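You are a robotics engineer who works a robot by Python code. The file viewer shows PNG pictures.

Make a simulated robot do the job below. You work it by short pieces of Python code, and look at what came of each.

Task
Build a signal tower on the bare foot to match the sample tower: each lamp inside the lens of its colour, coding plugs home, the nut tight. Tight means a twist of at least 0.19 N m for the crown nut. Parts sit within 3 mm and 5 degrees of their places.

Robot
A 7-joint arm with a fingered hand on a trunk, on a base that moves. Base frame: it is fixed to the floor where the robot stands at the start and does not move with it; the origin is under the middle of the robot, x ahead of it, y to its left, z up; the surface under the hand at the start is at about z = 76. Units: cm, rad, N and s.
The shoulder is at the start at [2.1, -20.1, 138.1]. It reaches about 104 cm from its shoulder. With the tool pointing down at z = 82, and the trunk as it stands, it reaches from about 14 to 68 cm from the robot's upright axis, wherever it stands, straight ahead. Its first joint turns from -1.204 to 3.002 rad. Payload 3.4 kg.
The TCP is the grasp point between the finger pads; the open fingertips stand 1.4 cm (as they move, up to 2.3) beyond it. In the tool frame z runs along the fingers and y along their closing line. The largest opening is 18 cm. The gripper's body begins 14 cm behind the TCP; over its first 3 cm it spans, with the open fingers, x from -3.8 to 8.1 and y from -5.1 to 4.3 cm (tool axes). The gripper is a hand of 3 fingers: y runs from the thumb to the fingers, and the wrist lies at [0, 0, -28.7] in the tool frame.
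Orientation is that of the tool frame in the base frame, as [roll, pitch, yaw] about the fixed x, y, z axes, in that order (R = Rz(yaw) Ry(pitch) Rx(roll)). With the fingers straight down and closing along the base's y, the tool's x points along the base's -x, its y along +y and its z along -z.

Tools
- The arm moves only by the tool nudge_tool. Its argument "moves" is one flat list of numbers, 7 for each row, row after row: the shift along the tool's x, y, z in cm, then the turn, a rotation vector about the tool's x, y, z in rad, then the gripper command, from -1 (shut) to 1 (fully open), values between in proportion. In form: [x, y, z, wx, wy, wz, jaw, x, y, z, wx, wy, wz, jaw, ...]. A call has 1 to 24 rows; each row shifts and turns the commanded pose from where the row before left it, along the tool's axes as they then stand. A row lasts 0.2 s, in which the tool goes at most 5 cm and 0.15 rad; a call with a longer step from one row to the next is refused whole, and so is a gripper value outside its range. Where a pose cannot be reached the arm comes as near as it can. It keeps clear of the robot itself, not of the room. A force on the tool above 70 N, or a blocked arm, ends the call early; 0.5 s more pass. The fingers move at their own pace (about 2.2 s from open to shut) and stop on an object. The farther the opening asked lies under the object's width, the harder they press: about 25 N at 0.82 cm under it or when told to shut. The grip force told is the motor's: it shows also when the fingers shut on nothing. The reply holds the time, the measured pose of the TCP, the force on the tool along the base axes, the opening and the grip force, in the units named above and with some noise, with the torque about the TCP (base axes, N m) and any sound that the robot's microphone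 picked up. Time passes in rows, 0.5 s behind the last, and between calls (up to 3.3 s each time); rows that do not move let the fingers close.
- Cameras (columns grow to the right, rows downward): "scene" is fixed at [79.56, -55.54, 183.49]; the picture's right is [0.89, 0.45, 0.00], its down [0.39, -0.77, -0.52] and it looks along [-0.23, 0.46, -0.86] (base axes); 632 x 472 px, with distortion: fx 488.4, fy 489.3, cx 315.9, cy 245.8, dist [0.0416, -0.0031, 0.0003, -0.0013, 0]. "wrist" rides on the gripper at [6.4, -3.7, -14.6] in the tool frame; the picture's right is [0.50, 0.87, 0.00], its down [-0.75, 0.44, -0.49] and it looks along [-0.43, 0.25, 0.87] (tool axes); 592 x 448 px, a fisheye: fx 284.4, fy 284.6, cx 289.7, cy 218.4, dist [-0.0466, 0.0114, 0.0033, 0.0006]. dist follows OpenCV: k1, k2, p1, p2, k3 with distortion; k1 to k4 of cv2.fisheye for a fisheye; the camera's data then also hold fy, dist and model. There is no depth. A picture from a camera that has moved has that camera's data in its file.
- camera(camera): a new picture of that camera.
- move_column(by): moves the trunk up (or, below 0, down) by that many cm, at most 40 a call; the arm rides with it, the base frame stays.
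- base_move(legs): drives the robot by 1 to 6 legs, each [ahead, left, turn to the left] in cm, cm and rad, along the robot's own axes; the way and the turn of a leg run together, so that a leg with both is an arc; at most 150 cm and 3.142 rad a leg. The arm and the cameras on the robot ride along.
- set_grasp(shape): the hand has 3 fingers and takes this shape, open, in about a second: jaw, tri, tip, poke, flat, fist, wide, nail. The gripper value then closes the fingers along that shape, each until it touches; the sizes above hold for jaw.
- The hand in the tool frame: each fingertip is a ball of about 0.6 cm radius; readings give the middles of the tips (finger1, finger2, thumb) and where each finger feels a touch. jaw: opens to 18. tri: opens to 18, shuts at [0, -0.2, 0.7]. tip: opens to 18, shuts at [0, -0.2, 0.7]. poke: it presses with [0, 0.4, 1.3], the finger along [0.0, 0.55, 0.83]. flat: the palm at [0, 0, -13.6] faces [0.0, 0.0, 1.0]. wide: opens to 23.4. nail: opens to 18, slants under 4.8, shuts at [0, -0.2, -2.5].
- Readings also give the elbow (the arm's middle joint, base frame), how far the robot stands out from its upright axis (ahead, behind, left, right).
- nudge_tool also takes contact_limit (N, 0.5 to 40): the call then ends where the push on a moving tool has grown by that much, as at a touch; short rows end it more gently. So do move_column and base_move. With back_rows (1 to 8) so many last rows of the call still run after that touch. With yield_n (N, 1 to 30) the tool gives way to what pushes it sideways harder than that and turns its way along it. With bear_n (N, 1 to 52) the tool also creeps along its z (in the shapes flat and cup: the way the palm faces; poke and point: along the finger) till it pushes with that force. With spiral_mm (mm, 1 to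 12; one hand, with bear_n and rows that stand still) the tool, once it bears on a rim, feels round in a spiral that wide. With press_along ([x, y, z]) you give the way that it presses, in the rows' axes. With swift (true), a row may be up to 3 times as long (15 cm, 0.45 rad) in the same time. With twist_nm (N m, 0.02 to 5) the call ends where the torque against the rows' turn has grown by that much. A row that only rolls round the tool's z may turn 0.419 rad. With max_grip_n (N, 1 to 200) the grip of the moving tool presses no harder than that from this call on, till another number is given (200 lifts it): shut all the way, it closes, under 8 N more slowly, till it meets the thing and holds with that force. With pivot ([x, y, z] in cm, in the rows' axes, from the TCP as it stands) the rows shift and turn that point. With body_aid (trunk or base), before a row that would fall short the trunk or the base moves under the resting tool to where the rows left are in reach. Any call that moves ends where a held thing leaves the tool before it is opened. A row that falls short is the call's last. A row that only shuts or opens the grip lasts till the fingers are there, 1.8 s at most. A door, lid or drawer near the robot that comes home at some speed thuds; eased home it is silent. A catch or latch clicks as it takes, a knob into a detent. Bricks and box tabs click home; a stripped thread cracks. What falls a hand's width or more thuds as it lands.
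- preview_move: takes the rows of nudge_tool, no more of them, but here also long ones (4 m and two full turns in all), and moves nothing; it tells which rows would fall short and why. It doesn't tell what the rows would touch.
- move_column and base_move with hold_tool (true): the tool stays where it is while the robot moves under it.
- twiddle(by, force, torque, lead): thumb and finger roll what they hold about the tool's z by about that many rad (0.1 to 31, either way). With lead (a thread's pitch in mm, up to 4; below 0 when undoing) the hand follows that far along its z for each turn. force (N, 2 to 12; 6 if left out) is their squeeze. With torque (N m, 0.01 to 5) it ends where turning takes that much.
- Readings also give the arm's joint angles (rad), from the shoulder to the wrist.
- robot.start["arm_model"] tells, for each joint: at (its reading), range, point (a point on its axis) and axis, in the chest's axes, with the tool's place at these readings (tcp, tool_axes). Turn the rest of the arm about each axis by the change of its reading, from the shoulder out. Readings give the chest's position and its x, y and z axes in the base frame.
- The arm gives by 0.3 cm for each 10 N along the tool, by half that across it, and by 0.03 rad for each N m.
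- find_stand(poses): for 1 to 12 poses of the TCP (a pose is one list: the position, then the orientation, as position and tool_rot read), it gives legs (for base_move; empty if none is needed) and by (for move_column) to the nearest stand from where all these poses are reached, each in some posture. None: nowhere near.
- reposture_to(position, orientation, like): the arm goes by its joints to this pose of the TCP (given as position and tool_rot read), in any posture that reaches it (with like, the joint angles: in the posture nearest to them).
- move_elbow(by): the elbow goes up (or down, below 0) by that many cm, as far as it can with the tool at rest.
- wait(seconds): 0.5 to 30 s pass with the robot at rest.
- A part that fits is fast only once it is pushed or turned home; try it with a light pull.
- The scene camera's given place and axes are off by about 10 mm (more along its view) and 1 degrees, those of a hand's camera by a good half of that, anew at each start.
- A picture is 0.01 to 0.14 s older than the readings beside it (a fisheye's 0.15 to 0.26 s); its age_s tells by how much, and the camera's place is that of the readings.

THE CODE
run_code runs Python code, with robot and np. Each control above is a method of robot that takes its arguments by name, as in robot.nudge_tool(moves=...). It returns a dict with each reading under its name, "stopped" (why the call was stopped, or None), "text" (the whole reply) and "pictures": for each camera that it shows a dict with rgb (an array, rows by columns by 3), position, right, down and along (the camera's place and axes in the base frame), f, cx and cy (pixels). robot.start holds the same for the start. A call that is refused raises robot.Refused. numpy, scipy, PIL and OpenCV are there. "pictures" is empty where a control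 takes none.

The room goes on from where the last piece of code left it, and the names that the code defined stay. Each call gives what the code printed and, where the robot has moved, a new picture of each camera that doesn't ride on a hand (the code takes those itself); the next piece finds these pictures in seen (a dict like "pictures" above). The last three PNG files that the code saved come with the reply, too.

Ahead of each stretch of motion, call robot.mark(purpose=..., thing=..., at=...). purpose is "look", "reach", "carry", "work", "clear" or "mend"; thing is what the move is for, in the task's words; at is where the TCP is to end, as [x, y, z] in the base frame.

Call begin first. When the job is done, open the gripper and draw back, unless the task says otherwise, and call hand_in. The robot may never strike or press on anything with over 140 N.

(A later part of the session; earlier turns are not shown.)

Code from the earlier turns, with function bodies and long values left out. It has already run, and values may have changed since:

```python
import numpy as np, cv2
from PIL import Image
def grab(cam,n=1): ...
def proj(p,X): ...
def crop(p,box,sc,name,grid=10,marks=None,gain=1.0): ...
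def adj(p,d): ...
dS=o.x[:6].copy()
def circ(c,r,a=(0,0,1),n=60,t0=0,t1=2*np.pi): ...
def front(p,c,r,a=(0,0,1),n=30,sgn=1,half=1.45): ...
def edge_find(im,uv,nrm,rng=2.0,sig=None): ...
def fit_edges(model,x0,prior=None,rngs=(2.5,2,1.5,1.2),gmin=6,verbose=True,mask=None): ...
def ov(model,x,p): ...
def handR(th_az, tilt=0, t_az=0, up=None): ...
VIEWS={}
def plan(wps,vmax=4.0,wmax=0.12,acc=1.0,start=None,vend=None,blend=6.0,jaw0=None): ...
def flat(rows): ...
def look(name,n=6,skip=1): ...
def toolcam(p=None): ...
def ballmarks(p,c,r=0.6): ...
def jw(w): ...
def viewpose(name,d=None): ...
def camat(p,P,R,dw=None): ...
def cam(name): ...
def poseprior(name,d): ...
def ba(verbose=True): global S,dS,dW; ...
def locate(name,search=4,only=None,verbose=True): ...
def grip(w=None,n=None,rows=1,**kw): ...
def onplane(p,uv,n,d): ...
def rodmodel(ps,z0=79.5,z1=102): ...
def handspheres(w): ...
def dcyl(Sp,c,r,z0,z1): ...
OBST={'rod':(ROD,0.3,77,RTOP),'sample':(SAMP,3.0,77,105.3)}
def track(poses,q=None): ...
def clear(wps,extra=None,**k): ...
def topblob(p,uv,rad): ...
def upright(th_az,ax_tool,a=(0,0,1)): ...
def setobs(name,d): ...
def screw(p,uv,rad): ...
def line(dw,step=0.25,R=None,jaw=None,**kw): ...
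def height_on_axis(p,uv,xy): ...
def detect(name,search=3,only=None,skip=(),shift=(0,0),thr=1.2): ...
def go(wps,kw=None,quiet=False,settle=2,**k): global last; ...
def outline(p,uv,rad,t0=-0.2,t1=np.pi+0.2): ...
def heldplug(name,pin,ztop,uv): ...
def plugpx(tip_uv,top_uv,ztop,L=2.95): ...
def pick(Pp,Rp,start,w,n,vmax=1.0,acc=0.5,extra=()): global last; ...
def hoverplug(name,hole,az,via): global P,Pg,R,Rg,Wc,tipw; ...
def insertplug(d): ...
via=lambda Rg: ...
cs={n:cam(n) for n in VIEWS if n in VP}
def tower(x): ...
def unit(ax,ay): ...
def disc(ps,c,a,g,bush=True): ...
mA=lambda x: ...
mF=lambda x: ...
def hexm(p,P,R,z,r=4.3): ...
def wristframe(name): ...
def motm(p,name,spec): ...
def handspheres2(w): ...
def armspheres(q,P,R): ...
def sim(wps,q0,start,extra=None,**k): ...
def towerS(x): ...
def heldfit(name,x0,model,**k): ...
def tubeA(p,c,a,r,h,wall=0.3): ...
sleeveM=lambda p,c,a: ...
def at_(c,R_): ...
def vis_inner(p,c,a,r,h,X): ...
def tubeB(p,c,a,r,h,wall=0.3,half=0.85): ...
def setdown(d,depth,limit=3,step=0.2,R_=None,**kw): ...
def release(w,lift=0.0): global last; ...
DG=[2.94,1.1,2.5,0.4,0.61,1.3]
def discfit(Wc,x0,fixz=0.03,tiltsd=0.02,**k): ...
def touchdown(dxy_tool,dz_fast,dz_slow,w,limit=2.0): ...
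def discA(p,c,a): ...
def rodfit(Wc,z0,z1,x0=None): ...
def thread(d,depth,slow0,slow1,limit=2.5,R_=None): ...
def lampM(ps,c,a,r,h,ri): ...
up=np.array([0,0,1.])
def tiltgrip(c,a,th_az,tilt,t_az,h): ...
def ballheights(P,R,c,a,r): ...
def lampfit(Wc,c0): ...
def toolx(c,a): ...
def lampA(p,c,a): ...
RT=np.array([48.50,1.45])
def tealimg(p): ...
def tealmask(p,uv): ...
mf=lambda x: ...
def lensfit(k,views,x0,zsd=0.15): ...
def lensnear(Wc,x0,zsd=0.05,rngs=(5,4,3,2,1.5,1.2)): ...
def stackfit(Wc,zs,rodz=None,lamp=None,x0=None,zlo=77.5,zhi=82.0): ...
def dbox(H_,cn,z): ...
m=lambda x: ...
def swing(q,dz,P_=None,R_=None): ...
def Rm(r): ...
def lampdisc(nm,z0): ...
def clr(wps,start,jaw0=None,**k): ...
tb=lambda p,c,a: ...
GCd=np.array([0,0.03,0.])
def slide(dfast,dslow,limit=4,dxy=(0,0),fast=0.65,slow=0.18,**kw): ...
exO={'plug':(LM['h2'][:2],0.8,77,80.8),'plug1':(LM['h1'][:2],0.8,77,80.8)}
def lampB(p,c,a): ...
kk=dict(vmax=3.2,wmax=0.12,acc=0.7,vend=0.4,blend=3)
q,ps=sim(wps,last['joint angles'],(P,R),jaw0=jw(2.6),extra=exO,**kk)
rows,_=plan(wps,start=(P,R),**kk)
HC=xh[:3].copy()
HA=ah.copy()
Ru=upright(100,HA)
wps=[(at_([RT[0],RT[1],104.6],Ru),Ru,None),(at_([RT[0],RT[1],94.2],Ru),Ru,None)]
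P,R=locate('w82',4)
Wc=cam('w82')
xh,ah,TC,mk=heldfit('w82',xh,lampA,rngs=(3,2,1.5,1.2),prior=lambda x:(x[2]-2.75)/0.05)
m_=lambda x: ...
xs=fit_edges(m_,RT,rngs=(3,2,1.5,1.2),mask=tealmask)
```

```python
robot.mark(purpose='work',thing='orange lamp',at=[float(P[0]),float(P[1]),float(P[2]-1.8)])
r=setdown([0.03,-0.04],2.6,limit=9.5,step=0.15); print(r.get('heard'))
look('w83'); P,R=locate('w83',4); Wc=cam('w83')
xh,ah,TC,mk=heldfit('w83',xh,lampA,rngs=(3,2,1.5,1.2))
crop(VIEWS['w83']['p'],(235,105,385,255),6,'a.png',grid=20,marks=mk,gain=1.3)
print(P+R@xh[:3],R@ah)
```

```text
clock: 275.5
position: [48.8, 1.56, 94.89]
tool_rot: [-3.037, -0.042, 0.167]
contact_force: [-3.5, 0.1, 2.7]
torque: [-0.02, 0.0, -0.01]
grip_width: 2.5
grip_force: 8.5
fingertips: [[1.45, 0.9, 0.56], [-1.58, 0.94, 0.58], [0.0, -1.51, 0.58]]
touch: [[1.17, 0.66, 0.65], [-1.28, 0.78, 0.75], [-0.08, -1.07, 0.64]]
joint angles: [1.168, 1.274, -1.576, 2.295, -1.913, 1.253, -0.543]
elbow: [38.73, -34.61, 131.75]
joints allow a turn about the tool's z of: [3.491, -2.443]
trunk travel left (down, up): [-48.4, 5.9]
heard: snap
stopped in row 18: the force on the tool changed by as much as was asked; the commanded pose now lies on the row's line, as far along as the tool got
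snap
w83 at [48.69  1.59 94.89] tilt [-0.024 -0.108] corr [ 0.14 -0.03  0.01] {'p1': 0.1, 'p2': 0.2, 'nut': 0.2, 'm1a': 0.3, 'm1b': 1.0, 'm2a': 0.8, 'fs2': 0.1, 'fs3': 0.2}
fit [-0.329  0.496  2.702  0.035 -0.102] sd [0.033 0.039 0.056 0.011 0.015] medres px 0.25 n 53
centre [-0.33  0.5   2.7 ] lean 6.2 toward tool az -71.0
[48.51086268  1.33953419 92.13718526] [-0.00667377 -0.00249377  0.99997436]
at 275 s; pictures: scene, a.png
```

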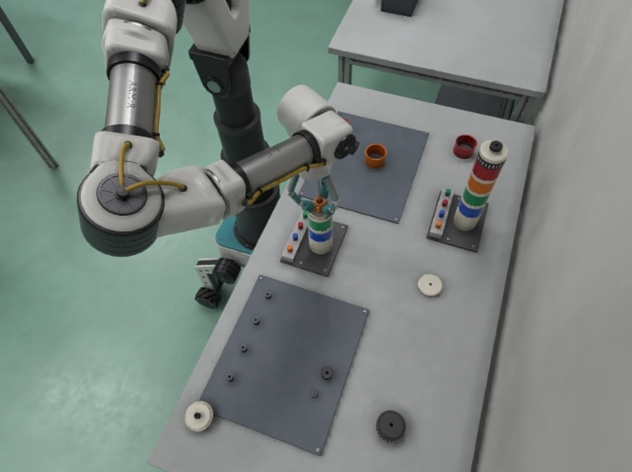

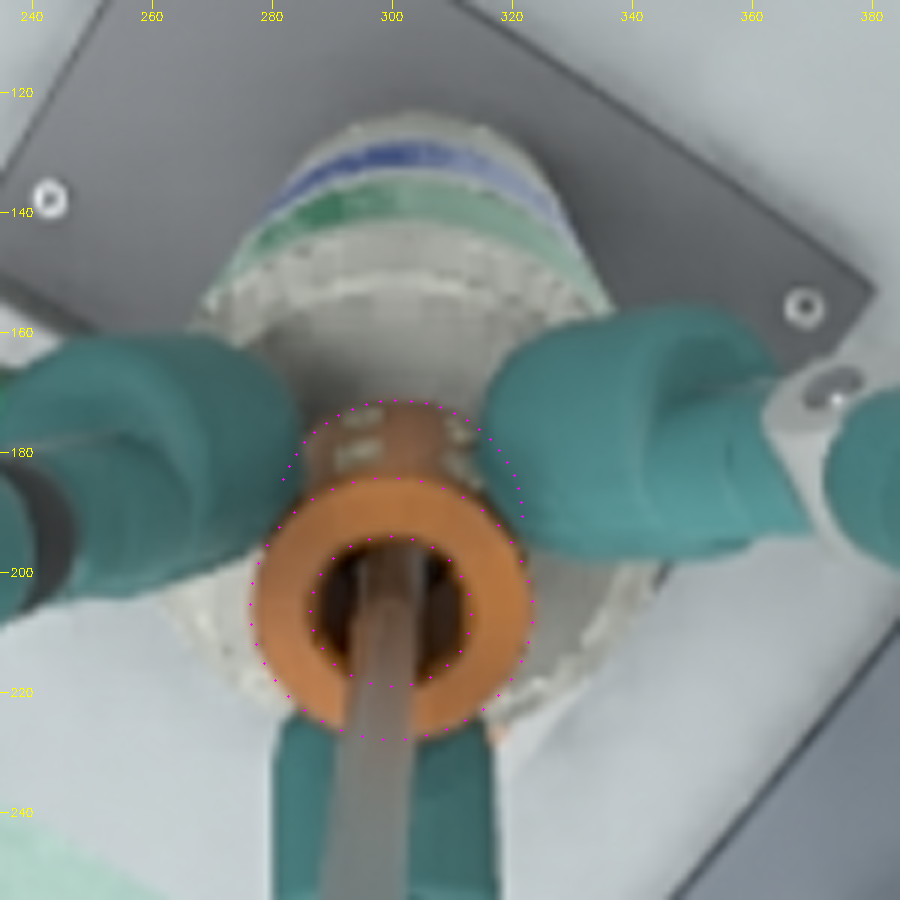

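```python
OBST['lamp']=(OBST['lamp'][0],1.4,77,95.3)
Wq=cam('w67'); xl,mk=lensnear(Wq,[49.8,33.0,76.4,0,0],zsd=0.05,rngs=(4,3,2,1.5,1.2))
cL=np.array([xl[0],xl[1],76.42]); th=92
Pg,Rg=tiltgrip(cL,up,th,0,0,2.6); Ph=Pg+up*5.0
wps=[(P+np.array([0,0,2.4]),None,None),(P+np.array([-1.4,8,2.8]),None,jw(5)),(np.array([49.3,30,91]),Rg,jw(7.6)),(Ph,Rg,jw(7.6))]
kk=dict(vmax=4.0,wmax=0.14,acc=0.8,blend=3)
q,ps=sim(wps,last['joint angles'],(P,R),jaw0=jw(4.6),**kk); sim([(Pg,Rg,None)],q,ps,jaw0=jw(7.4))
print(clr(wps,(P,R),jaw0=jw(4.6),**kk)[:7])
```

```text
fit [49.813 32.993 76.453 -0.022 -0.005] sd [0.031 0.021 0.033 0.004 0.004] medres px 0.2 n 133
15 rows {'hand-rod': (1.5, 2), 'hand-stack': (1.4, 0), 'hand-lamp': (0.6, 0)} q [ 1.08  0.24 -1.62  1.64 -2.07  1.45 -0.01] margin [1.8 0.6 0.9 0.2 0.8 0.5 2.4] elbow [ 54.  -2. 119.] err 0.0
4 rows {'hand-table': (2.6, 3), 'arm-rod': (5.2, 3)} q [ 1.02  0.22 -1.66  1.55 -2.12  1.37 -0.05] margin [1.9 0.6 0.9 0.9 0.7 0.6 3. ] elbow [ 53.  -1. 117.] err 0.0
[(1.7, 1.4, 0.6), (1.6, 2.6, 0.7), (1.5, 3.1, 1.0), (3.2, 3.5, 2.5), (5.8, 5.1, 5.3), (8.4, 7.3, 8.3), (11.3, 10.2, 11.5)]
at 275 s; pictures: none, as the robot has not moved
```

```python
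robot.mark(purpose='clear',thing='orange lamp',at=[float(v) for v in wps[1][0]])
release(4.6)
robot.mark(purpose='reach',thing='orange lens',at=[float(v) for v in Pg])
r=go(wps,start=(P,R),**kk)
look('w84'); P,R=locate('w84',4); Wc=cam('w84')
xl,mk=lensnear(Wc,[*cL,0,0],zsd=0.08,rngs=(4,3,2,1.5,1.2))
crop(VIEWS['w84']['p'],(0,0,592,448),2,'a.png',grid=50,marks=mk,gain=1.2)
cL=xl[:3]+unit(*xl[3:5])*2.6-up*2.6; Pg,Rg=tiltgrip(cL,up,th,0,0,2.6); print(R.T@(Pg-P)); sim([(Pg,Rg,None)],last['joint angles'],(P,R));
```

```text
released 4.7 [-0.2, 0.1, -0.1] [48.65, 1.64, 94.87] None None
17 rows; stopped None
clock: 280.1
position: [49.65, 33.16, 84.82]
tool_rot: [3.142, -0.002, 0.041]
contact_force: [0.5, 0.0, 0.2]
mean force: [0.1, 0.54, 0.0]
torque: [-0.04, -0.01, -0.02]
grip_width: 7.5
grip_force: 0.0
fingertips: [[3.84, 2.2, 0.79], [-3.81, 2.22, 0.81], [0.04, -4.48, 0.7]]
joint angles: [1.061, 0.229, -1.611, 1.653, -2.087, 1.466, -0.005]
elbow: [54.1, -1.93, 119.09]
joints allow a turn about the tool's z of: [3.491, -3.142]
trunk travel left (down, up): [-48.4, 5.9]
w84 at [49.67 33.07 85.03] tilt [-0.001  0.002] corr [-0.04 -0.02  0.31] {'m1b': 0.1, 'm2a': 0.2, 'fs3': 0.9}
fit [49.717 33.328 76.008 -0.05  -0.098] sd [0.014 0.018 0.041 0.005 0.005] medres px 0.28 n 91
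[-0.08424659 -0.12024687  5.58200457]
4 rows {'hand-table': (2.1, 3), 'arm-rod': (4.8, 3)} q [ 0.99  0.23 -1.65  1.56 -2.14  1.37 -0.05] margin [1.9 0.6 0.9 0.9 0.7 0.6 3. ] elbow [ 53.  -1. 117.] err 0.0
at 280 s; pictures: scene, a.png
```

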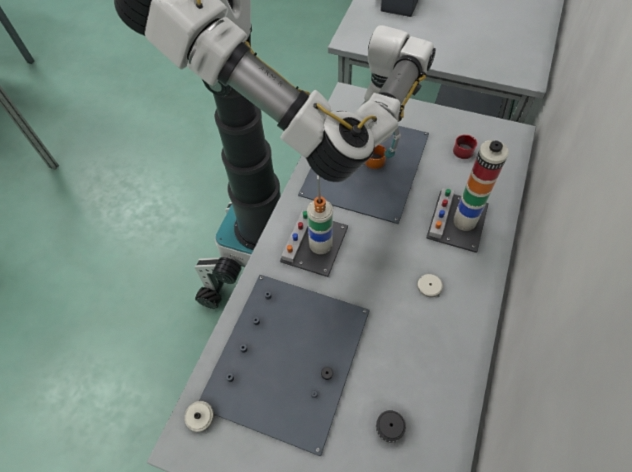

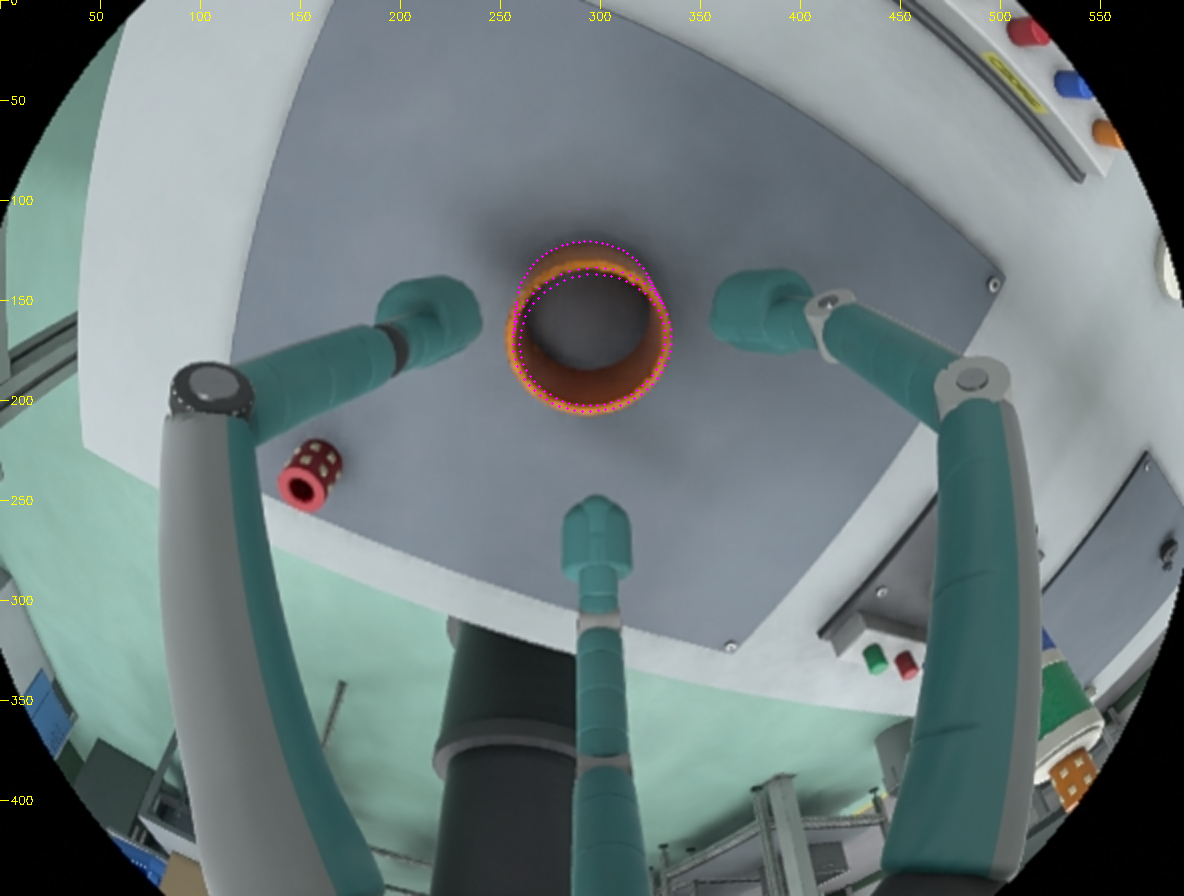

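```python
def lensflat(Wc,c0,spread=0.25):
    mm=lambda x:tubeB(Wc,x[:3],up,2.94,3.62,0.25); out=[]
    for dx in(-spread,0,spread):
        for dy in(-spread,0,spread):
            x_=fit_edges(mm,[c0[0]+dx,c0[1]+dy,c0[2]],rngs=(2.5,2,1.5,1.2),mask=tealmask,prior=lambda x:(x[2]-c0[2])/0.08,verbose=False)
            sc=0
            for p_,X in mm(x_):
                uv=proj(p_,X); tg=np.gradient(uv,axis=0); tg/=np.linalg.norm(tg,axis=1)[:,None]; e,g=edge_find(p_['rgb'],uv,np.c_[tg[:,1],-tg[:,0]],1.2); sc+=(np.minimum(g,30)*(np.linalg.norm(e-uv,axis=1)<0.8)).sum()
            out.append((sc,x_))
    out.sort(key=lambda o:-o[0]); print([(int(s_),x_.round(2).tolist()) for s_,x_ in out[:4]]); return out[0][1],ov(mm,out[0][1],Wc)
cL,mk=lensflat(Wc,[49.8,33.3,76.45])
crop(VIEWS['w84']['p'],(230,100,370,240),7,'a.png',grid=20,marks=mk,gain=1.2);
```

```text
[(3542, [49.72, 33.31, 76.56]), (3465, [49.72, 33.31, 76.57]), (1667, [49.87, 33.06, 76.51]), (1618, [49.55, 33.52, 76.5])]
at 280 s; pictures: a.png
```

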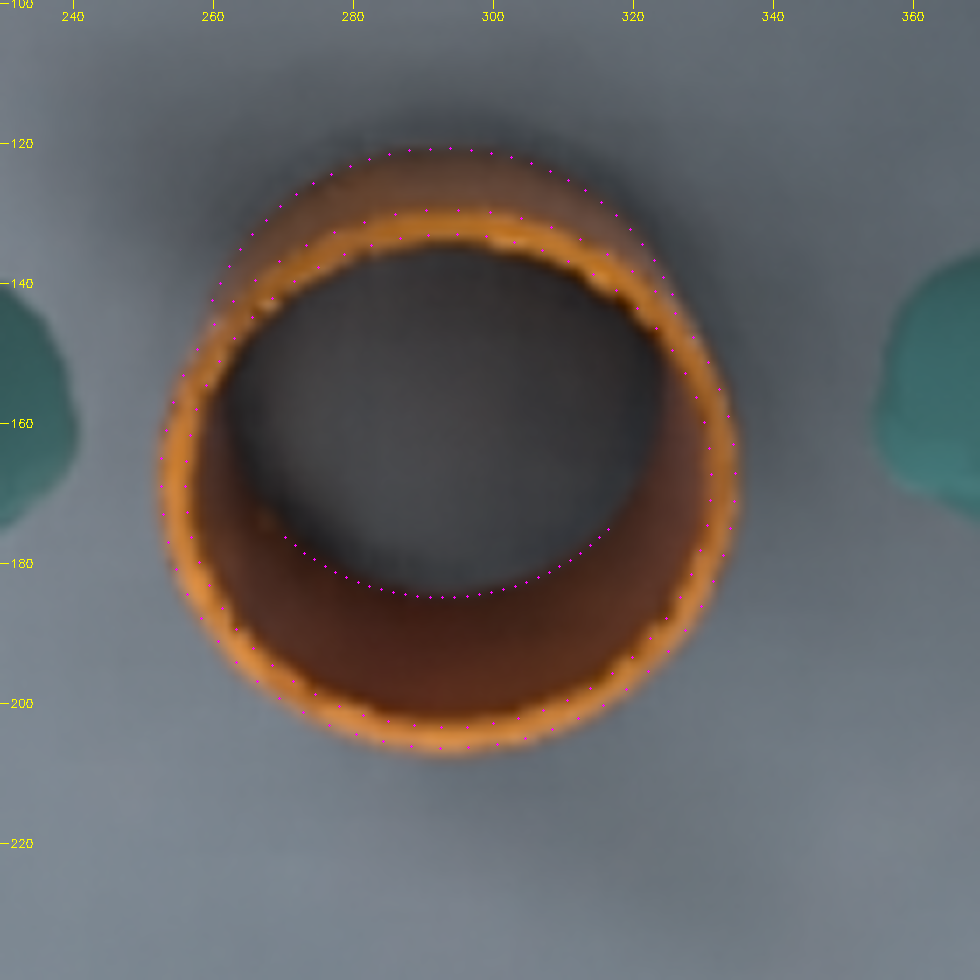

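```python
Pg,Rg=tiltgrip(cL,up,th,0,0,2.5)
r=pick(Pg,Rg,(P,R),7.4,7)
look('w85'); P,R=locate('w85',4)
xh,ah,TC,mk=heldfit('w85',[0,0.1,3.25,0,0],tb,rngs=(3,2,1.5,1.2))
crop(VIEWS['w85']['p'],(200,100,400,280),5,'a.png',grid=20,marks=mk,gain=1.3)
print(P+R@xh[:3],R@ah)
HC=np.array([xh[0]-0.04,xh[1]+0.02,xh[2]+0.13]); Ru=handR(70)
wps=[(P+np.array([0,0,6]),None,None),(at_([49.3,17,104],Ru),Ru,None),(at_([48.7,5.5,107.3],Ru),Ru,None),(at_([RT[0],RT[1],106.4],Ru),Ru,None)]
kk=dict(vmax=4.2,wmax=0.14,acc=0.9,vend=0.8,blend=4)
sim(wps,last['joint angles'],(P,R),jaw0=jw(5.6),**kk); rows,_=plan(wps,start=(P,R),**kk); print(robot.preview_move(moves=flat(rows))['text'])
```

```text
None
clock: 283.4
position: [49.92, 33.34, 79.73]
tool_rot: [3.141, -0.002, 0.03]
contact_force: [0.4, 0.3, -0.6]
mean force: [-0.18, 0.09, 0.0]
torque: [0.01, 0.01, 0.02]
grip_width: 5.39
grip_force: 7.0
fingertips: [[2.89, 1.64, 0.71], [-3.0, 1.68, 0.61], [0.0, -3.27, 0.67]]
touch: [[2.63, 1.45, 0.7], [-2.59, 1.45, 0.67], [0.02, -2.78, 0.78]]
joint angles: [1.0, 0.208, -1.646, 1.55, -2.14, 1.386, -0.04]
elbow: [52.98, -1.02, 117.01]
joints allow a turn about the tool's z of: [3.491, -3.142]
trunk travel left (down, up): [-48.4, 5.9]
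w85 at [49.85 33.33 79.79] tilt [-0.002  0.001] corr [-0.02 -0.1   0.04] {'p1': 1.5, 'm2b': 3.2}
fit [ 0.     0.066  3.025 -0.009  0.017] sd [0.012 0.01  0.016 0.003 0.003] medres px 0.16 n 115
centre [0.   0.07 3.02] lean 1.1 toward tool az 118.0
[49.8628952  33.26017082 76.76246911] [-0.01038369 -0.01630246  0.99981322]
17 rows {'hand-rod': (4.5, 15), 'hand-table': (3.2, 0), 'arm-rod': (5.3, 0)} q [ 1.27  1.23 -1.22  2.36 -1.6   1.68  0.03] margin [1.7 0.6 0.9 0.2 0.7 0.3 2.6] elbow [ 41. -33. 134.] err 0.0
every row is in reach
fingertips at the last pose, as now bent (base frame): [[50.8, -0.9, 108.7], [45.2, 1.0, 108.7], [49.7, 4.6, 108.7]]
at 283 s; pictures: scene, a.png
```

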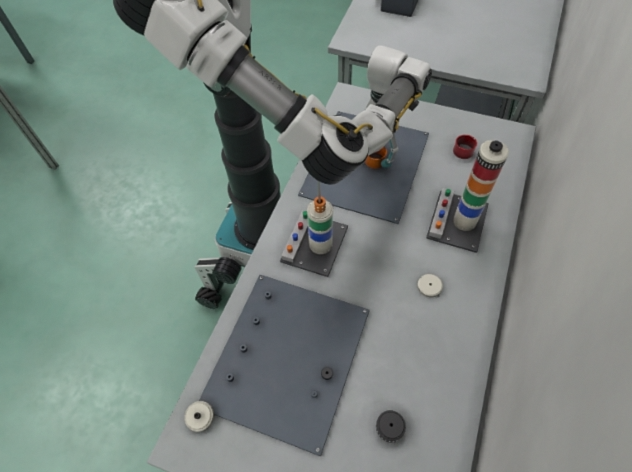

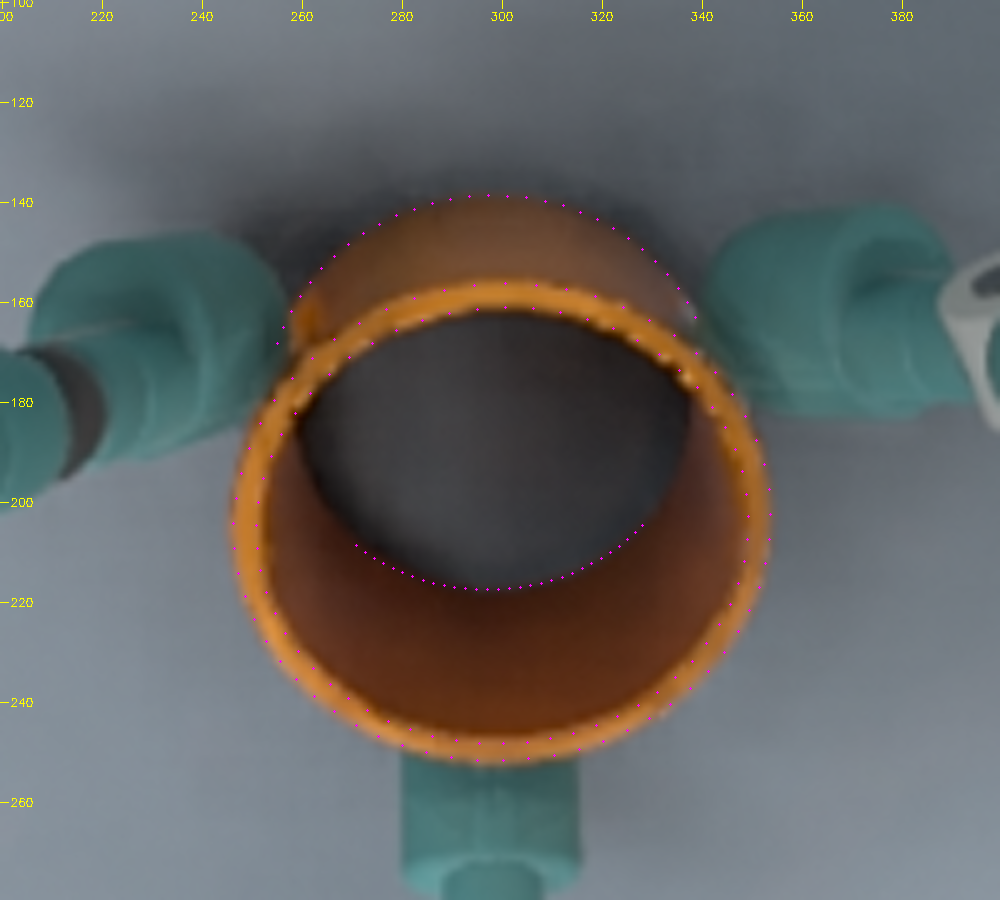

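```python
robot.mark(purpose='carry',thing='orange lens',at=[float(v) for v in at_([RT[0],RT[1],92.15],Ru)])
r=go(wps,start=(P,R),quiet=True,**kk)
look('w86',3); P,R=locate('w86',4)
xh,ah,TC,mk=heldfit('w86',xh,tb,rngs=(3,2,1.5,1.2))
c=P+R@xh[:3]; print(c,R@ah)
assert np.linalg.norm(c[:2]-RT)<1.0 and abs(xh[2]-3.05)<0.3
HC=np.array([xh[0]-0.04,xh[1]+0.02,xh[2]+0.13])
r=go([(at_([RT[0],RT[1],102],Ru),Ru,None),(at_([RT[0],RT[1],93.5],Ru),Ru,None)],start=(P,R),vmax=2.0,acc=0.6,vend=0.4,blend=2)
look('w87'); P,R=locate('w87',4); Wc=cam('w87')
xh,ah,TC,mk=heldfit('w87',xh,tb,rngs=(3,2,1.5,1.2))
xs,mk1=stackfit(Wc,[76.75,82.5,86.2,87.35,91.0],zlo=None)
crop(VIEWS['w87']['p'],(200,80,400,280),5,'a.png',grid=20,marks=mk+mk1,gain=1.3)
print(P+R@xh[:3],R@ah,P+R@HC)
```

```text
19 rows -> [48.45, 1.65, 109.36] F [-0.2, 0.4, -0.2] w 5.39 elbow [42.05, -32.53, 134.12] [1.269, 1.19, -1.22, 2.37, -1.606, 1.698, 0.077]
w86 at [ 48.49   1.65 109.3 ] tilt [-0.002 -0.002] corr [0.01 0.09 0.06] {'p4': 0.2, 'nut': 0.1, 'm1b': 0.7, 'm2b': 0.2, 'fs1': 1.2, 'fs2': 0.4, 'fs3': 0.1}
fit [ 0.013  0.104  3.036 -0.016  0.023] sd [0.009 0.008 0.015 0.002 0.003] medres px 0.26 n 152
centre [0.01 0.1  3.04] lean 1.6 toward tool az 124.0
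[ 48.47076503   1.55081501 106.26769328] [-0.02467388 -0.01893599  0.99951624]
12 rows; stopped None
clock: 290.0
position: [48.54, 1.57, 96.73]
tool_rot: [-3.141, 0.002, -0.346]
contact_force: [-0.6, 0.1, -0.5]
mean force: [-0.17, 0.08, -0.55]
torque: [0.0, 0.0, 0.01]
grip_width: 5.39
grip_force: 7.1
fingertips: [[2.93, 1.73, 0.69], [-3.0, 1.78, 0.85], [0.0, -3.27, 0.67]]
touch: [[2.62, 1.5, 0.64], [-2.61, 1.62, 0.63], [-0.06, -2.83, 0.66]]
joint angles: [1.089, 1.18, -1.403, 2.304, -1.895, 1.487, 0.042]
elbow: [40.9, -32.54, 129.57]
joints allow a turn about the tool's z of: [2.967, -2.967]
trunk travel left (down, up): [-48.4, 5.9]
w87 at [48.53  1.56 96.8 ] tilt [ 0.001 -0.001] corr [ 0.02 -0.1   0.08] {'p4': 0.1, 'nut': 0.2, 'm1a': 0.8, 'm1b': 0.8, 'm2b': 0.2, 'fs2': 0.6}
fit [ 0.026  0.096  3.005 -0.017  0.024] sd [0.009 0.009 0.016 0.002 0.003] medres px 0.29 n 143
centre [0.03 0.1  3.  ] lean 1.7 toward tool az 126.0
fit [48.576  1.427] sd [0.004 0.008] medres px 0.26 n 169
[48.51659004  1.45997321 93.79340045] [-0.02302719 -0.01735846  0.99958417] [48.45711441  1.45169105 93.63272187]
at 290 s; pictures: scene, a.png
```

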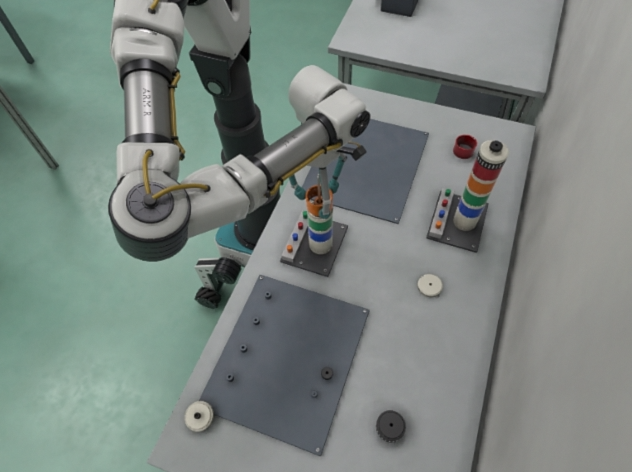

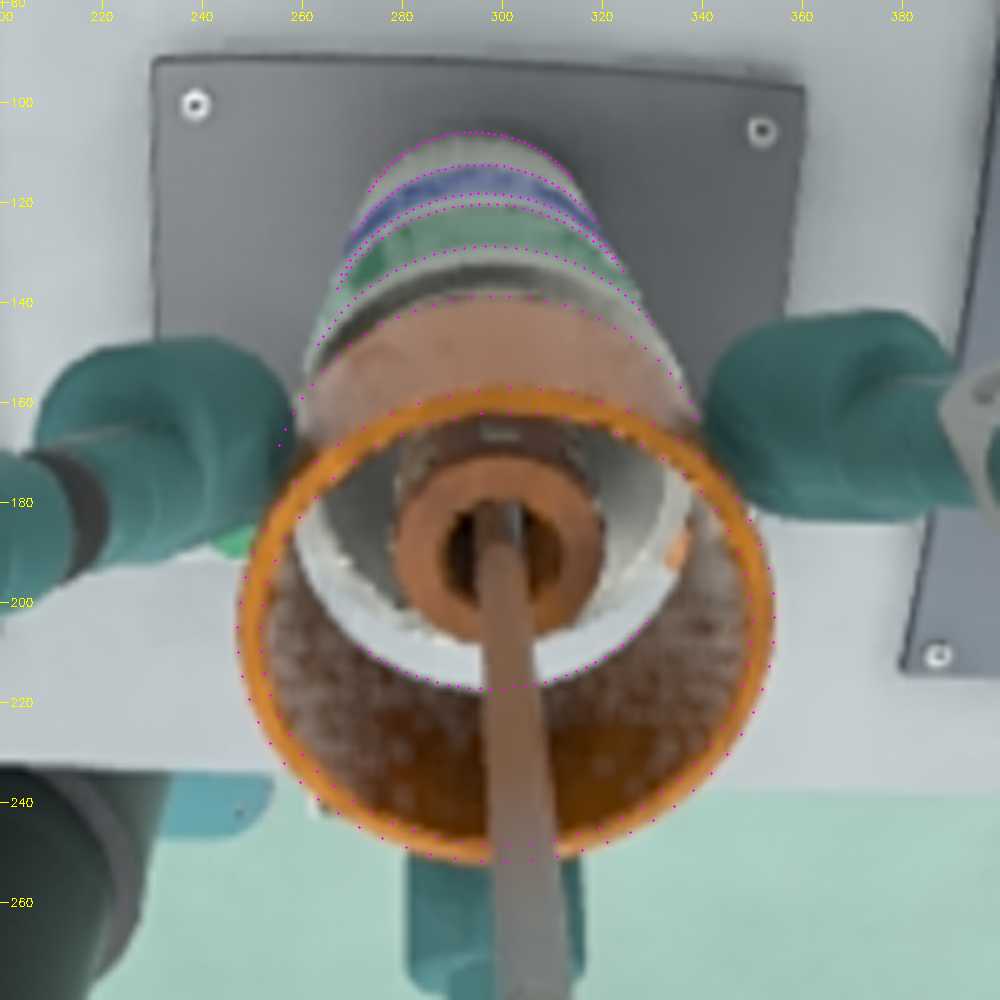

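```python
r=setdown([0.06,-0.02],2.1,limit=3,step=0.18)
look('w88'); P,R=locate('w88',4); Wc=cam('w88')
xh2,ah2,TC,mk=heldfit('w88',xh,tb,rngs=(3,2,1.5,1.2))
xs,mk1=stackfit(Wc,[76.75,82.5,86.2,87.35,91.0],zlo=None)
crop(VIEWS['w88']['p'],(200,80,400,280),5,'a.png',grid=20,marks=mk+mk1,gain=1.3)
print(P+R@xh2[:3],R@ah2)
Sp=grab('scene',8); Sc=adj(Sp,dS)
xd,mk=discfit(Sc,[44.8,-47.97,77.5,0,-0.05],fixz=0.08,tiltsd=0.1,rngs=(2,1.5,1.2))
crop(Sp,(175,392,225,442),16,'b.png',grid=10,marks=mk)
for nm in cs:
    uv=proj(cam(nm),[[44.8,-47.97,78]])[0]
    if 30<uv[0]<560 and 20<uv[1]<430: print(nm,uv.round(0),np.linalg.norm(cam(nm)['position']-[44.8,-47.97,78]).round(0),end='; ')
```

```text
clock: 292.9
position: [48.73, 1.46, 95.24]
tool_rot: [-3.14, 0.0, -0.346]
contact_force: [0.1, 0.1, 1.3]
torque: [-0.03, 0.0, -0.02]
grip_width: 5.4
grip_force: 7.2
fingertips: [[2.93, 1.73, 0.69], [-2.9, 1.74, 0.7], [0.0, -3.27, 0.67]]
touch: [[2.61, 1.46, 0.68], [-2.6, 1.6, 0.77], [-0.01, -2.74, 0.73]]
joint angles: [1.063, 1.175, -1.415, 2.288, -1.93, 1.463, 0.035]
elbow: [40.87, -32.42, 129.2]
joints allow a turn about the tool's z of: [2.967, -2.967]
trunk travel left (down, up): [-48.0, 6.2]
stopped in row 12: the force on the tool changed by as much as was asked; the commanded pose now lies on the row's line, as far along as the tool got
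w88 at [48.65  1.5  95.26] tilt [ 0.001 -0.002] corr [ 0.12 -0.06 -0.03] {'p3': 0.4, 'p4': 0.2, 'nut': 0.2, 'm1a': 0.7, 'm1b': 0.8, 'm2b': 0.2, 'fs2': 0.7}
fit [ 0.052  0.074  2.937 -0.014  0.017] sd [0.01  0.014 0.015 0.003 0.004] medres px 0.25 n 121
centre [0.05 0.07 2.94] lean 1.3 toward tool az 130.0
fit [48.58   1.401] sd [0.004 0.008] medres px 0.31 n 175
[48.66686105  1.41736283 92.31994903] [-0.01820704 -0.01303092  0.99974935]
fit [ 44.106 -47.657  75.744   0.081  -0.136] sd [0.244 0.063 0.738 0.015 0.016] medres px 0.15 n 137
w0 [263.  97.] 58.0; w20 [397. 100.] 19.0; w21 [406. 102.] 16.0; w24 [327.  45.] 18.0; w25 [332.  40.] 16.0; w31 [447. 269.] 71.0; w36 [521. 152.] 68.0; w40 [404. 393.] 69.0;
at 293 s; pictures: scene, a.png, b.png
```

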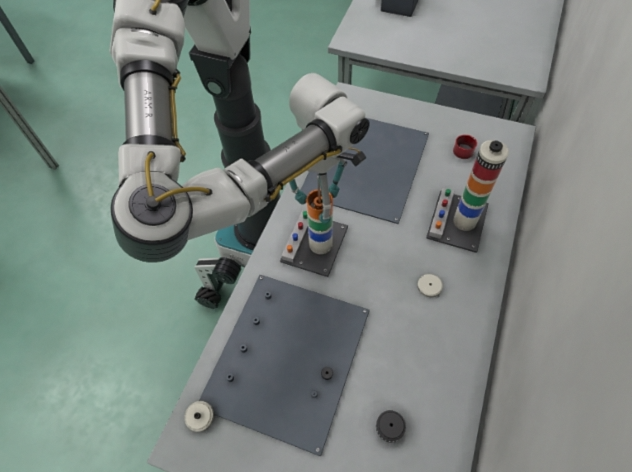

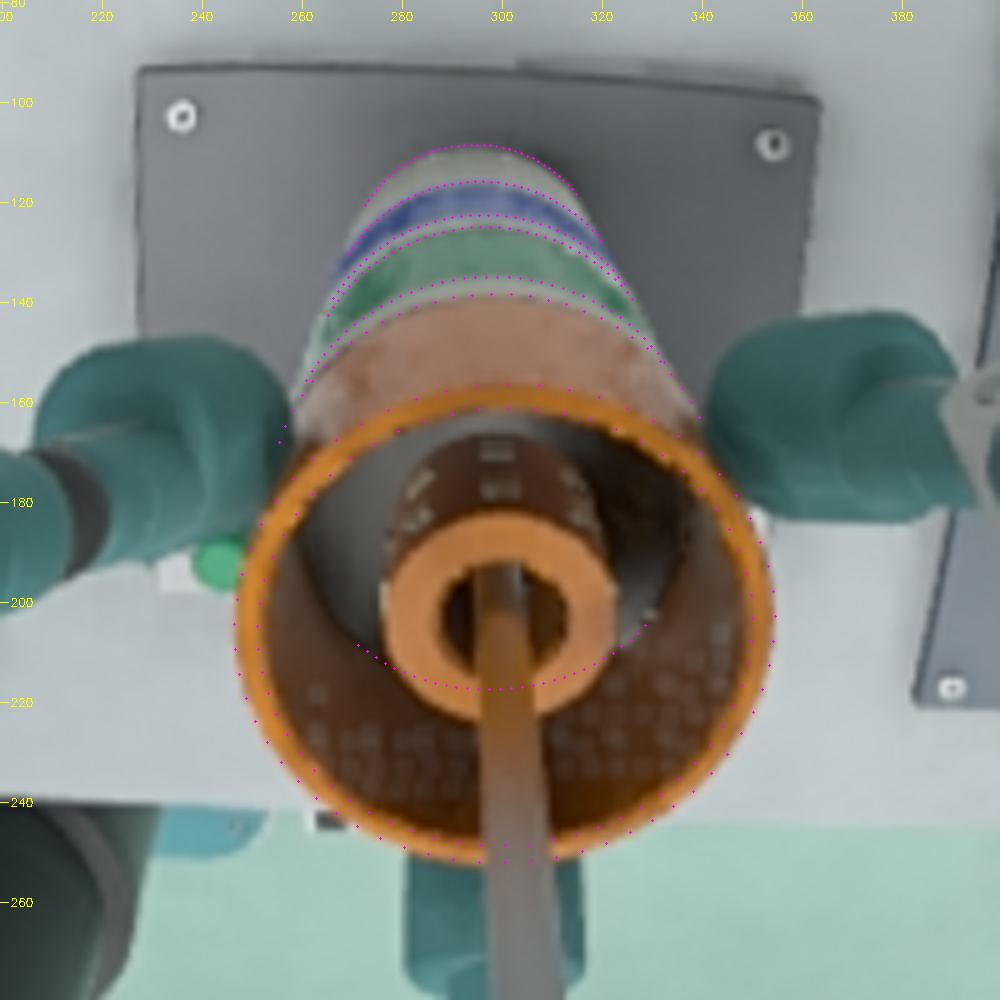

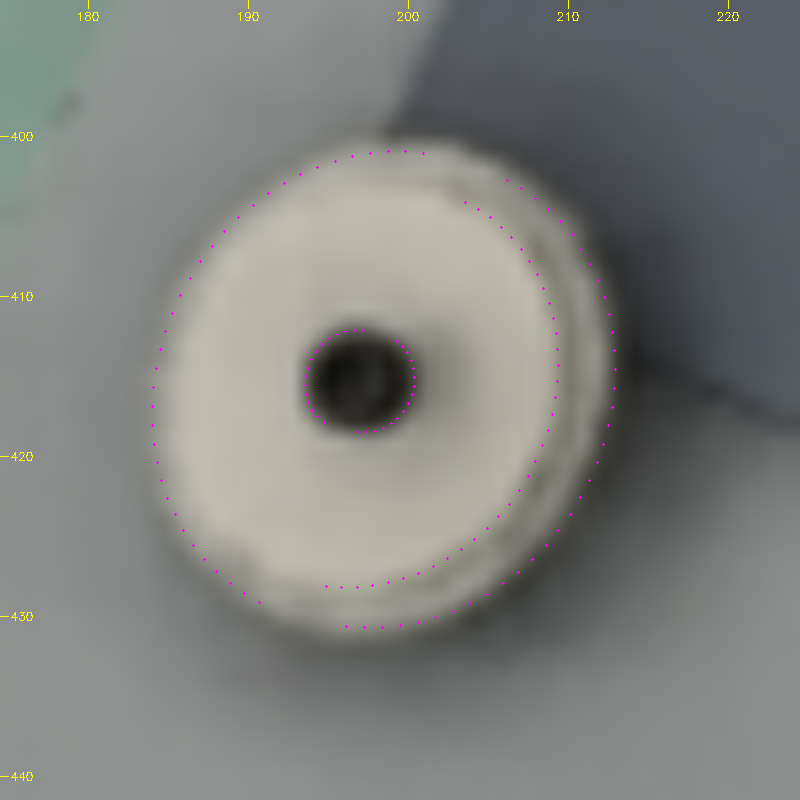

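```python
ps_=[cam(n) for n in('w20','w21','w24','w25')]
m_=lambda x:disc(ps_,x[:3],unit(*x[3:5]),DG)
xd=fit_edges(m_,[44.8,-47.8,77.55,-0.03,-0.14],rngs=(5,4,3,2,1.5,1.2),mask=tealmask)
a1=crop(ps_[0],(340,45,460,165),5,None,grid=20,marks=ov(m_,xd,ps_[0])); a2=crop(ps_[2],(270,0,390,120),5,None,grid=20,marks=ov(m_,xd,ps_[2])); Image.fromarray(np.hstack([a1,a2])).save('a.png')
OBST['stack']=(OBST['stack'][0],2.95,77,95.85)
cD=xd[:3].copy(); aD=unit(*xd[3:5])
for th in (30,50,70):
    Rd=handR(th,up=aD); Ph=cD+aD*(1.88+3.2)-Rd@GCd
    wps=[(P+np.array([0,0,3.0]),None,None),(P+np.array([4.5,-6,3.3]),None,jw(7)),(np.array([46.5,-44,88]),Rd,jw(3)),(Ph,Rd,jw(2.6))]
    kk=dict(vmax=4.4,wmax=0.14,acc=0.8,blend=3)
    q,ps=sim(wps,last['joint angles'],(P,R),jaw0=jw(7.4),**kk); sim([(cD+aD*1.88,Rd,None)],q,ps,jaw0=jw(2.3))
print(clr(wps,(P,R),jaw0=jw(7.4),**kk)[:8])
rows,_=plan(wps+[(cD+aD*1.88,Rd,None)],start=(P,R),**kk); print(robot.preview_move(moves=flat(rows))['text'])
```

```text
fit [ 44.717 -47.816  77.754   0.003  -0.162] sd [0.003 0.003 0.009 0.003 0.003] medres px 0.36 n 434
19 rows {'hand-rod': (2.7, 2), 'hand-stack': (0.6, 0), 'hand-lamp': (2.1, 0), 'hand-table': (4.9, 18)} q [ 0.95  1.67 -2.04  1.15 -0.67  0.79 -1.41] margin [1.9 0.7 0.5 0.2 1.  0.5 1.6] elbow [ 24. -39. 137.] err 0.0
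3 rows {'hand-table': (1.8, 2)} q [ 0.92  1.61 -2.12  1.12 -0.55  0.72 -1.48] margin [2.  0.9 0.4 1.1 2.2 1.2 1.5] elbow [ 26. -39. 135.] err 0.0
19 rows {'hand-rod': (2.7, 2), 'hand-stack': (0.6, 0), 'hand-lamp': (2.1, 0), 'hand-table': (4.9, 18)} q [ 0.96  1.67 -2.05  1.15 -0.68  0.79 -1.76] margin [1.9 0.7 0.5 0.2 1.  0.5 1.2] elbow [ 24. -39. 137.] err 0.0
3 rows {'hand-table': (1.8, 2)} q [ 0.93  1.61 -2.13  1.12 -0.55  0.72 -1.83] margin [2.  0.9 0.4 1.1 2.2 1.2 1.2] elbow [ 26. -39. 135.] err 0.0
19 rows {'hand-rod': (2.7, 2), 'hand-stack': (0.6, 0), 'hand-lamp': (2.1, 0), 'hand-table': (5.0, 18)} q [ 0.97  1.67 -2.06  1.15 -0.68  0.79 -2.11] margin [1.9 0.7 0.5 0.2 1.  0.5 0.9] elbow [ 24. -39. 137.] err 0.0
3 rows {'hand-table': (1.8, 2)} q [ 0.95  1.61 -2.14  1.12 -0.55  0.72 -2.18] margin [2.  0.9 0.4 1.1 2.2 1.2 0.8] elbow [ 26. -39. 135.] err 0.0
[(3.2, 0.6, 2.1), (3.2, 0.9, 2.5), (2.7, 1.3, 2.6), (3.3, 1.8, 3.3), (5.1, 3.0, 4.6), (6.6, 4.9, 6.5), (9.6, 8.1, 9.7), (13.2, 12.0, 13.5)]
every row is in reach
fingertips at the last pose, as now bent (base frame): [[46.7, -50.6, 78.6], [41.3, -48.6, 79.0], [45.7, -45.1, 79.5]]
at 293 s; pictures: scene, a.png
```

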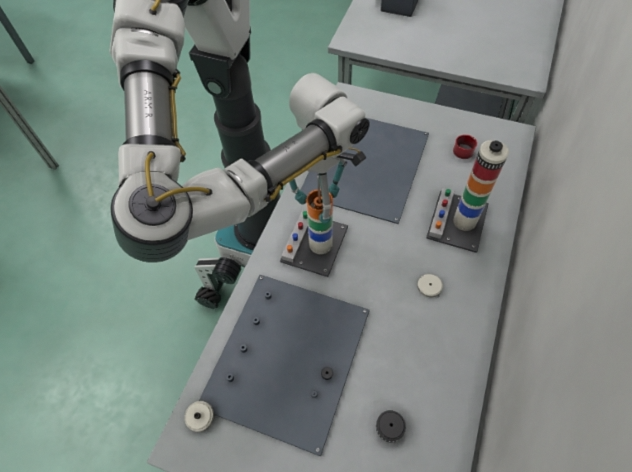

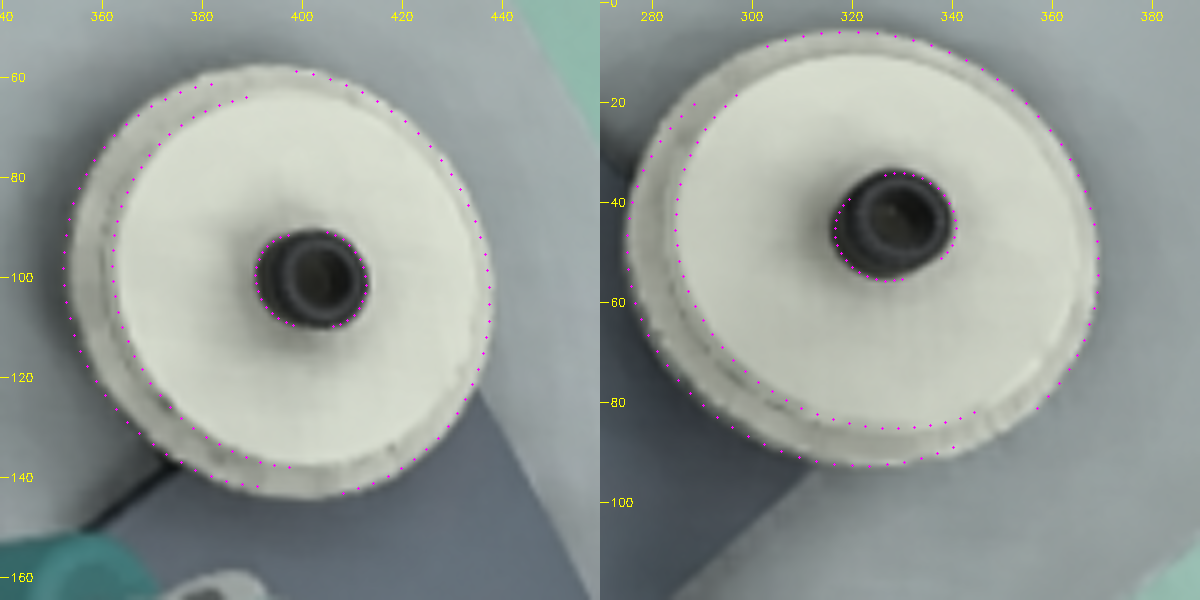

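```python
robot.mark(purpose='clear',thing='orange lens',at=[float(v) for v in wps[1][0]])
release(7.4)
robot.mark(purpose='reach',thing='fourth disc',at=[float(v) for v in cD+aD*1.88])
r=go(wps,start=(P,R),**kk)
look('w89'); P,R=locate('w89',4); Wc=cam('w89')
xd2,mk=discfit(Wc,xd,fixz=0.06,tiltsd=0.015,rngs=(5,4,3,2,1.5,1.2))
crop(VIEWS['w89']['p'],(190,70,410,290),4,'a.png',grid=20,marks=mk,gain=1.1)
print(R.T@(xd2[:3]+unit(*xd2[3:5])*0.35-P),R.T@unit(*xd2[3:5]))
Sp=grab('scene',8); Sc=adj(Sp,dS)
crop(Sp,(285,165,355,270),9,'b.png',grid=20,marks=[proj(Sc,circ([*RT,95.8],2.94,up,50))]+[proj(Sc,front(Sc,np.array([*RT,z]),2.94,up,30)) for z in(92.15,91.0,87.35,86.2,82.55)],gain=1.2);
```

```text
released 7.29 [0.3, -0.3, 0.1] [48.76, 1.47, 95.23] None None
21 rows; stopped None
clock: 298.8
position: [44.56, -48.69, 82.72]
tool_rot: [-2.993, 0.056, -0.345]
contact_force: [0.3, 0.0, 0.2]
mean force: [-0.33, 0.0, 0.11]
torque: [0.02, 0.01, 0.03]
grip_width: 2.53
grip_force: 0.0
fingertips: [[1.55, 0.94, 0.72], [-1.73, 0.84, 0.72], [0.06, -1.89, 0.62]]
joint angles: [0.963, 1.684, -2.056, 1.185, -0.703, 0.759, -2.084]
elbow: [24.06, -39.41, 137.97]
joints allow a turn about the tool's z of: [5.061, -0.873]
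trunk travel left (down, up): [-48.7, 5.6]
w89 at [ 44.6  -48.59  82.73] tilt [ 0.003 -0.157] corr [ 0.14 -0.03 -0.02] {'p1': 0.3, 'p2': 0.1, 'p3': 0.0, 'p4': 0.1}
fit [ 44.731 -47.791  77.622   0.015  -0.159] sd [0.014 0.008 0.039 0.005 0.007] medres px 0.2 n 90
[ 0.14753792 -0.04496938  4.82011684] [ 0.01108034 -0.00359688 -0.99993215]
at 299 s; pictures: scene, a.png, b.png
```

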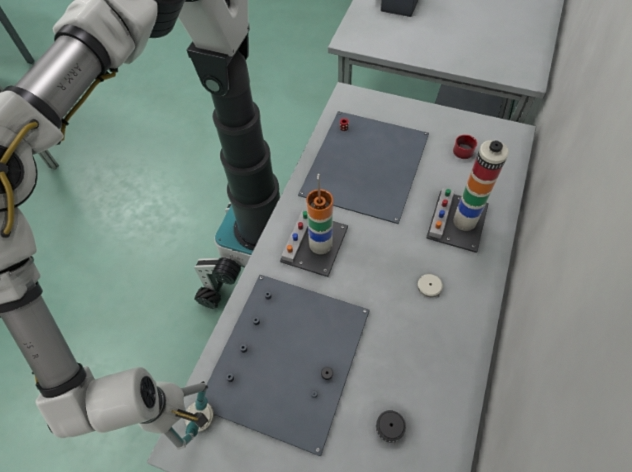

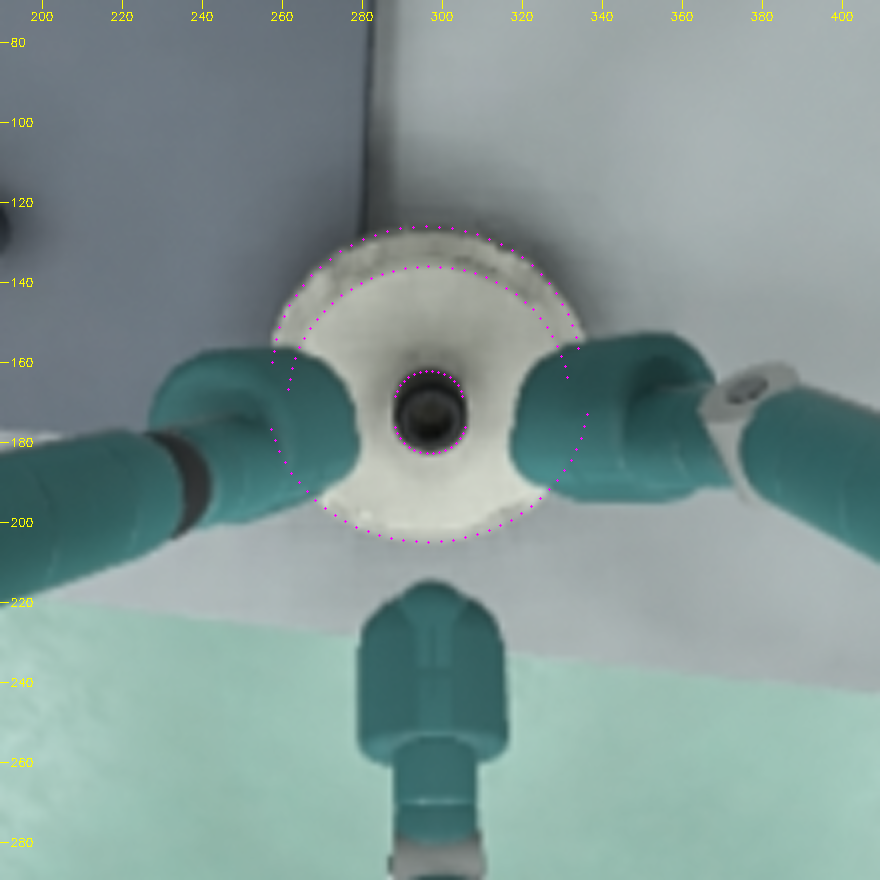

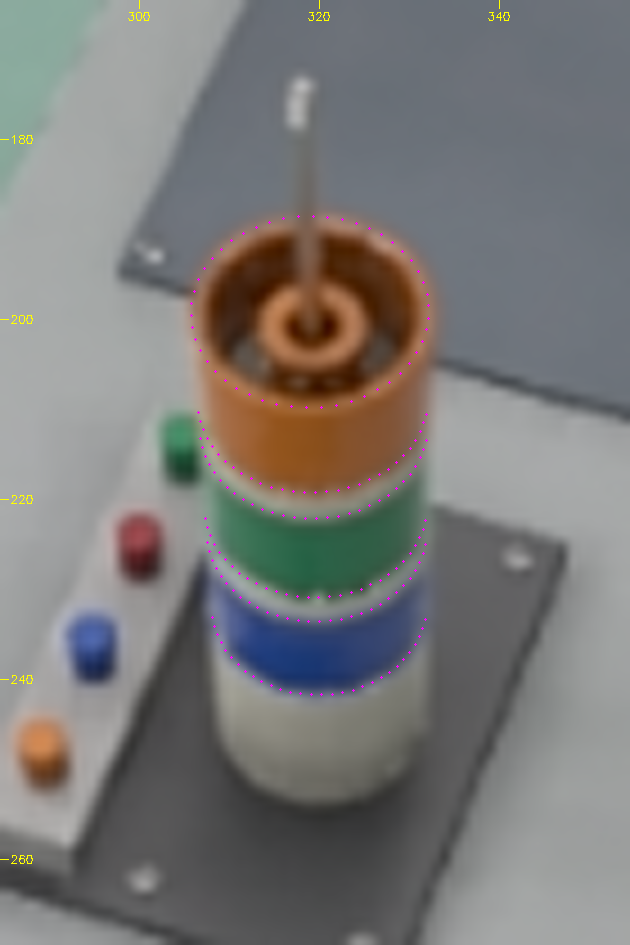

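```python
r=touchdown([0.16,-0.08],2.7,1.2,2.3)
look('w90'); P,R=locate('w90',4)
TC=toolcam(VIEWS['w90']['p'])
def discheld(nm,z=1.9):
    res=[]
    for dx in(-0.2,0,0.2):
        for dy in(-0.2,0,0.2):
            TC=toolcam(VIEWS[nm]['p']); mm=lambda x:discA(TC,x[:3],-unit(-x[3],-x[4]))
            x_=fit_edges(mm,[dx,dy+0.05,z,0,0],rngs=(2,1.5,1.2),mask=tealmask,prior=lambda x:np.r_[(x[2]-z)/0.04,x[3:5]/0.01],verbose=False); sc=0
            for p_,X in mm(x_):
                uv=proj(p_,X); tg=np.gradient(uv,axis=0); tg/=np.linalg.norm(tg,axis=1)[:,None]; e,g=edge_find(p_['rgb'],uv,np.c_[tg[:,1],-tg[:,0]],1.2); sc+=(np.minimum(g,30)*(np.linalg.norm(e-uv,axis=1)<0.8)*tealmask(p_,uv)).sum()
            res.append((sc,x_))
    res.sort(key=lambda o:-o[0]); print([(int(s_),x_.round(2).tolist()) for s_,x_ in res[:3]]); return res[0][1],ov(mm,res[0][1],TC)
xh,mk=discheld('w90')
crop(VIEWS['w90']['p'],(240,120,370,250),7,'a.png',grid=20,marks=mk,gain=1.1);
```

```text
clock: 302.2
position: [44.69, -48.29, 79.7]
tool_rot: [-2.993, 0.056, -0.345]
contact_force: [-0.6, -0.8, 2.5]
torque: [-0.03, 0.01, 0.02]
grip_width: 2.31
grip_force: 0.1
fingertips: [[1.62, 0.97, 0.66], [-1.5, 0.88, 0.73], [0.0, -1.78, 0.71]]
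touch: [-, [-1.58, 0.81, 1.53], -]
joint angles: [0.927, 1.613, -2.117, 1.148, -0.578, 0.696, -2.152]
elbow: [26.08, -39.02, 136.18]
joints allow a turn about the tool's z of: [5.061, -0.698]
trunk travel left (down, up): [-49.0, 5.3]
stopped in row 14: the force on the tool changed by as much as was asked; the commanded pose now lies on the row's line, as far along as the tool got
w90 at [ 44.79 -48.14  79.64] tilt [ 0.003 -0.156] corr [0.21 0.09 0.01] {'p1': 0.3, 'p2': 0.1, 'p3': 0.1, 'p4': 0.3}
[(2519, [0.0, 0.01, 1.87, -0.0, 0.01]), (2505, [-0.0, 0.01, 1.88, -0.0, 0.01]), (1658, [-0.27, 0.11, 2.13, -0.07, 0.0])]
at 302 s; pictures: scene, a.png
```

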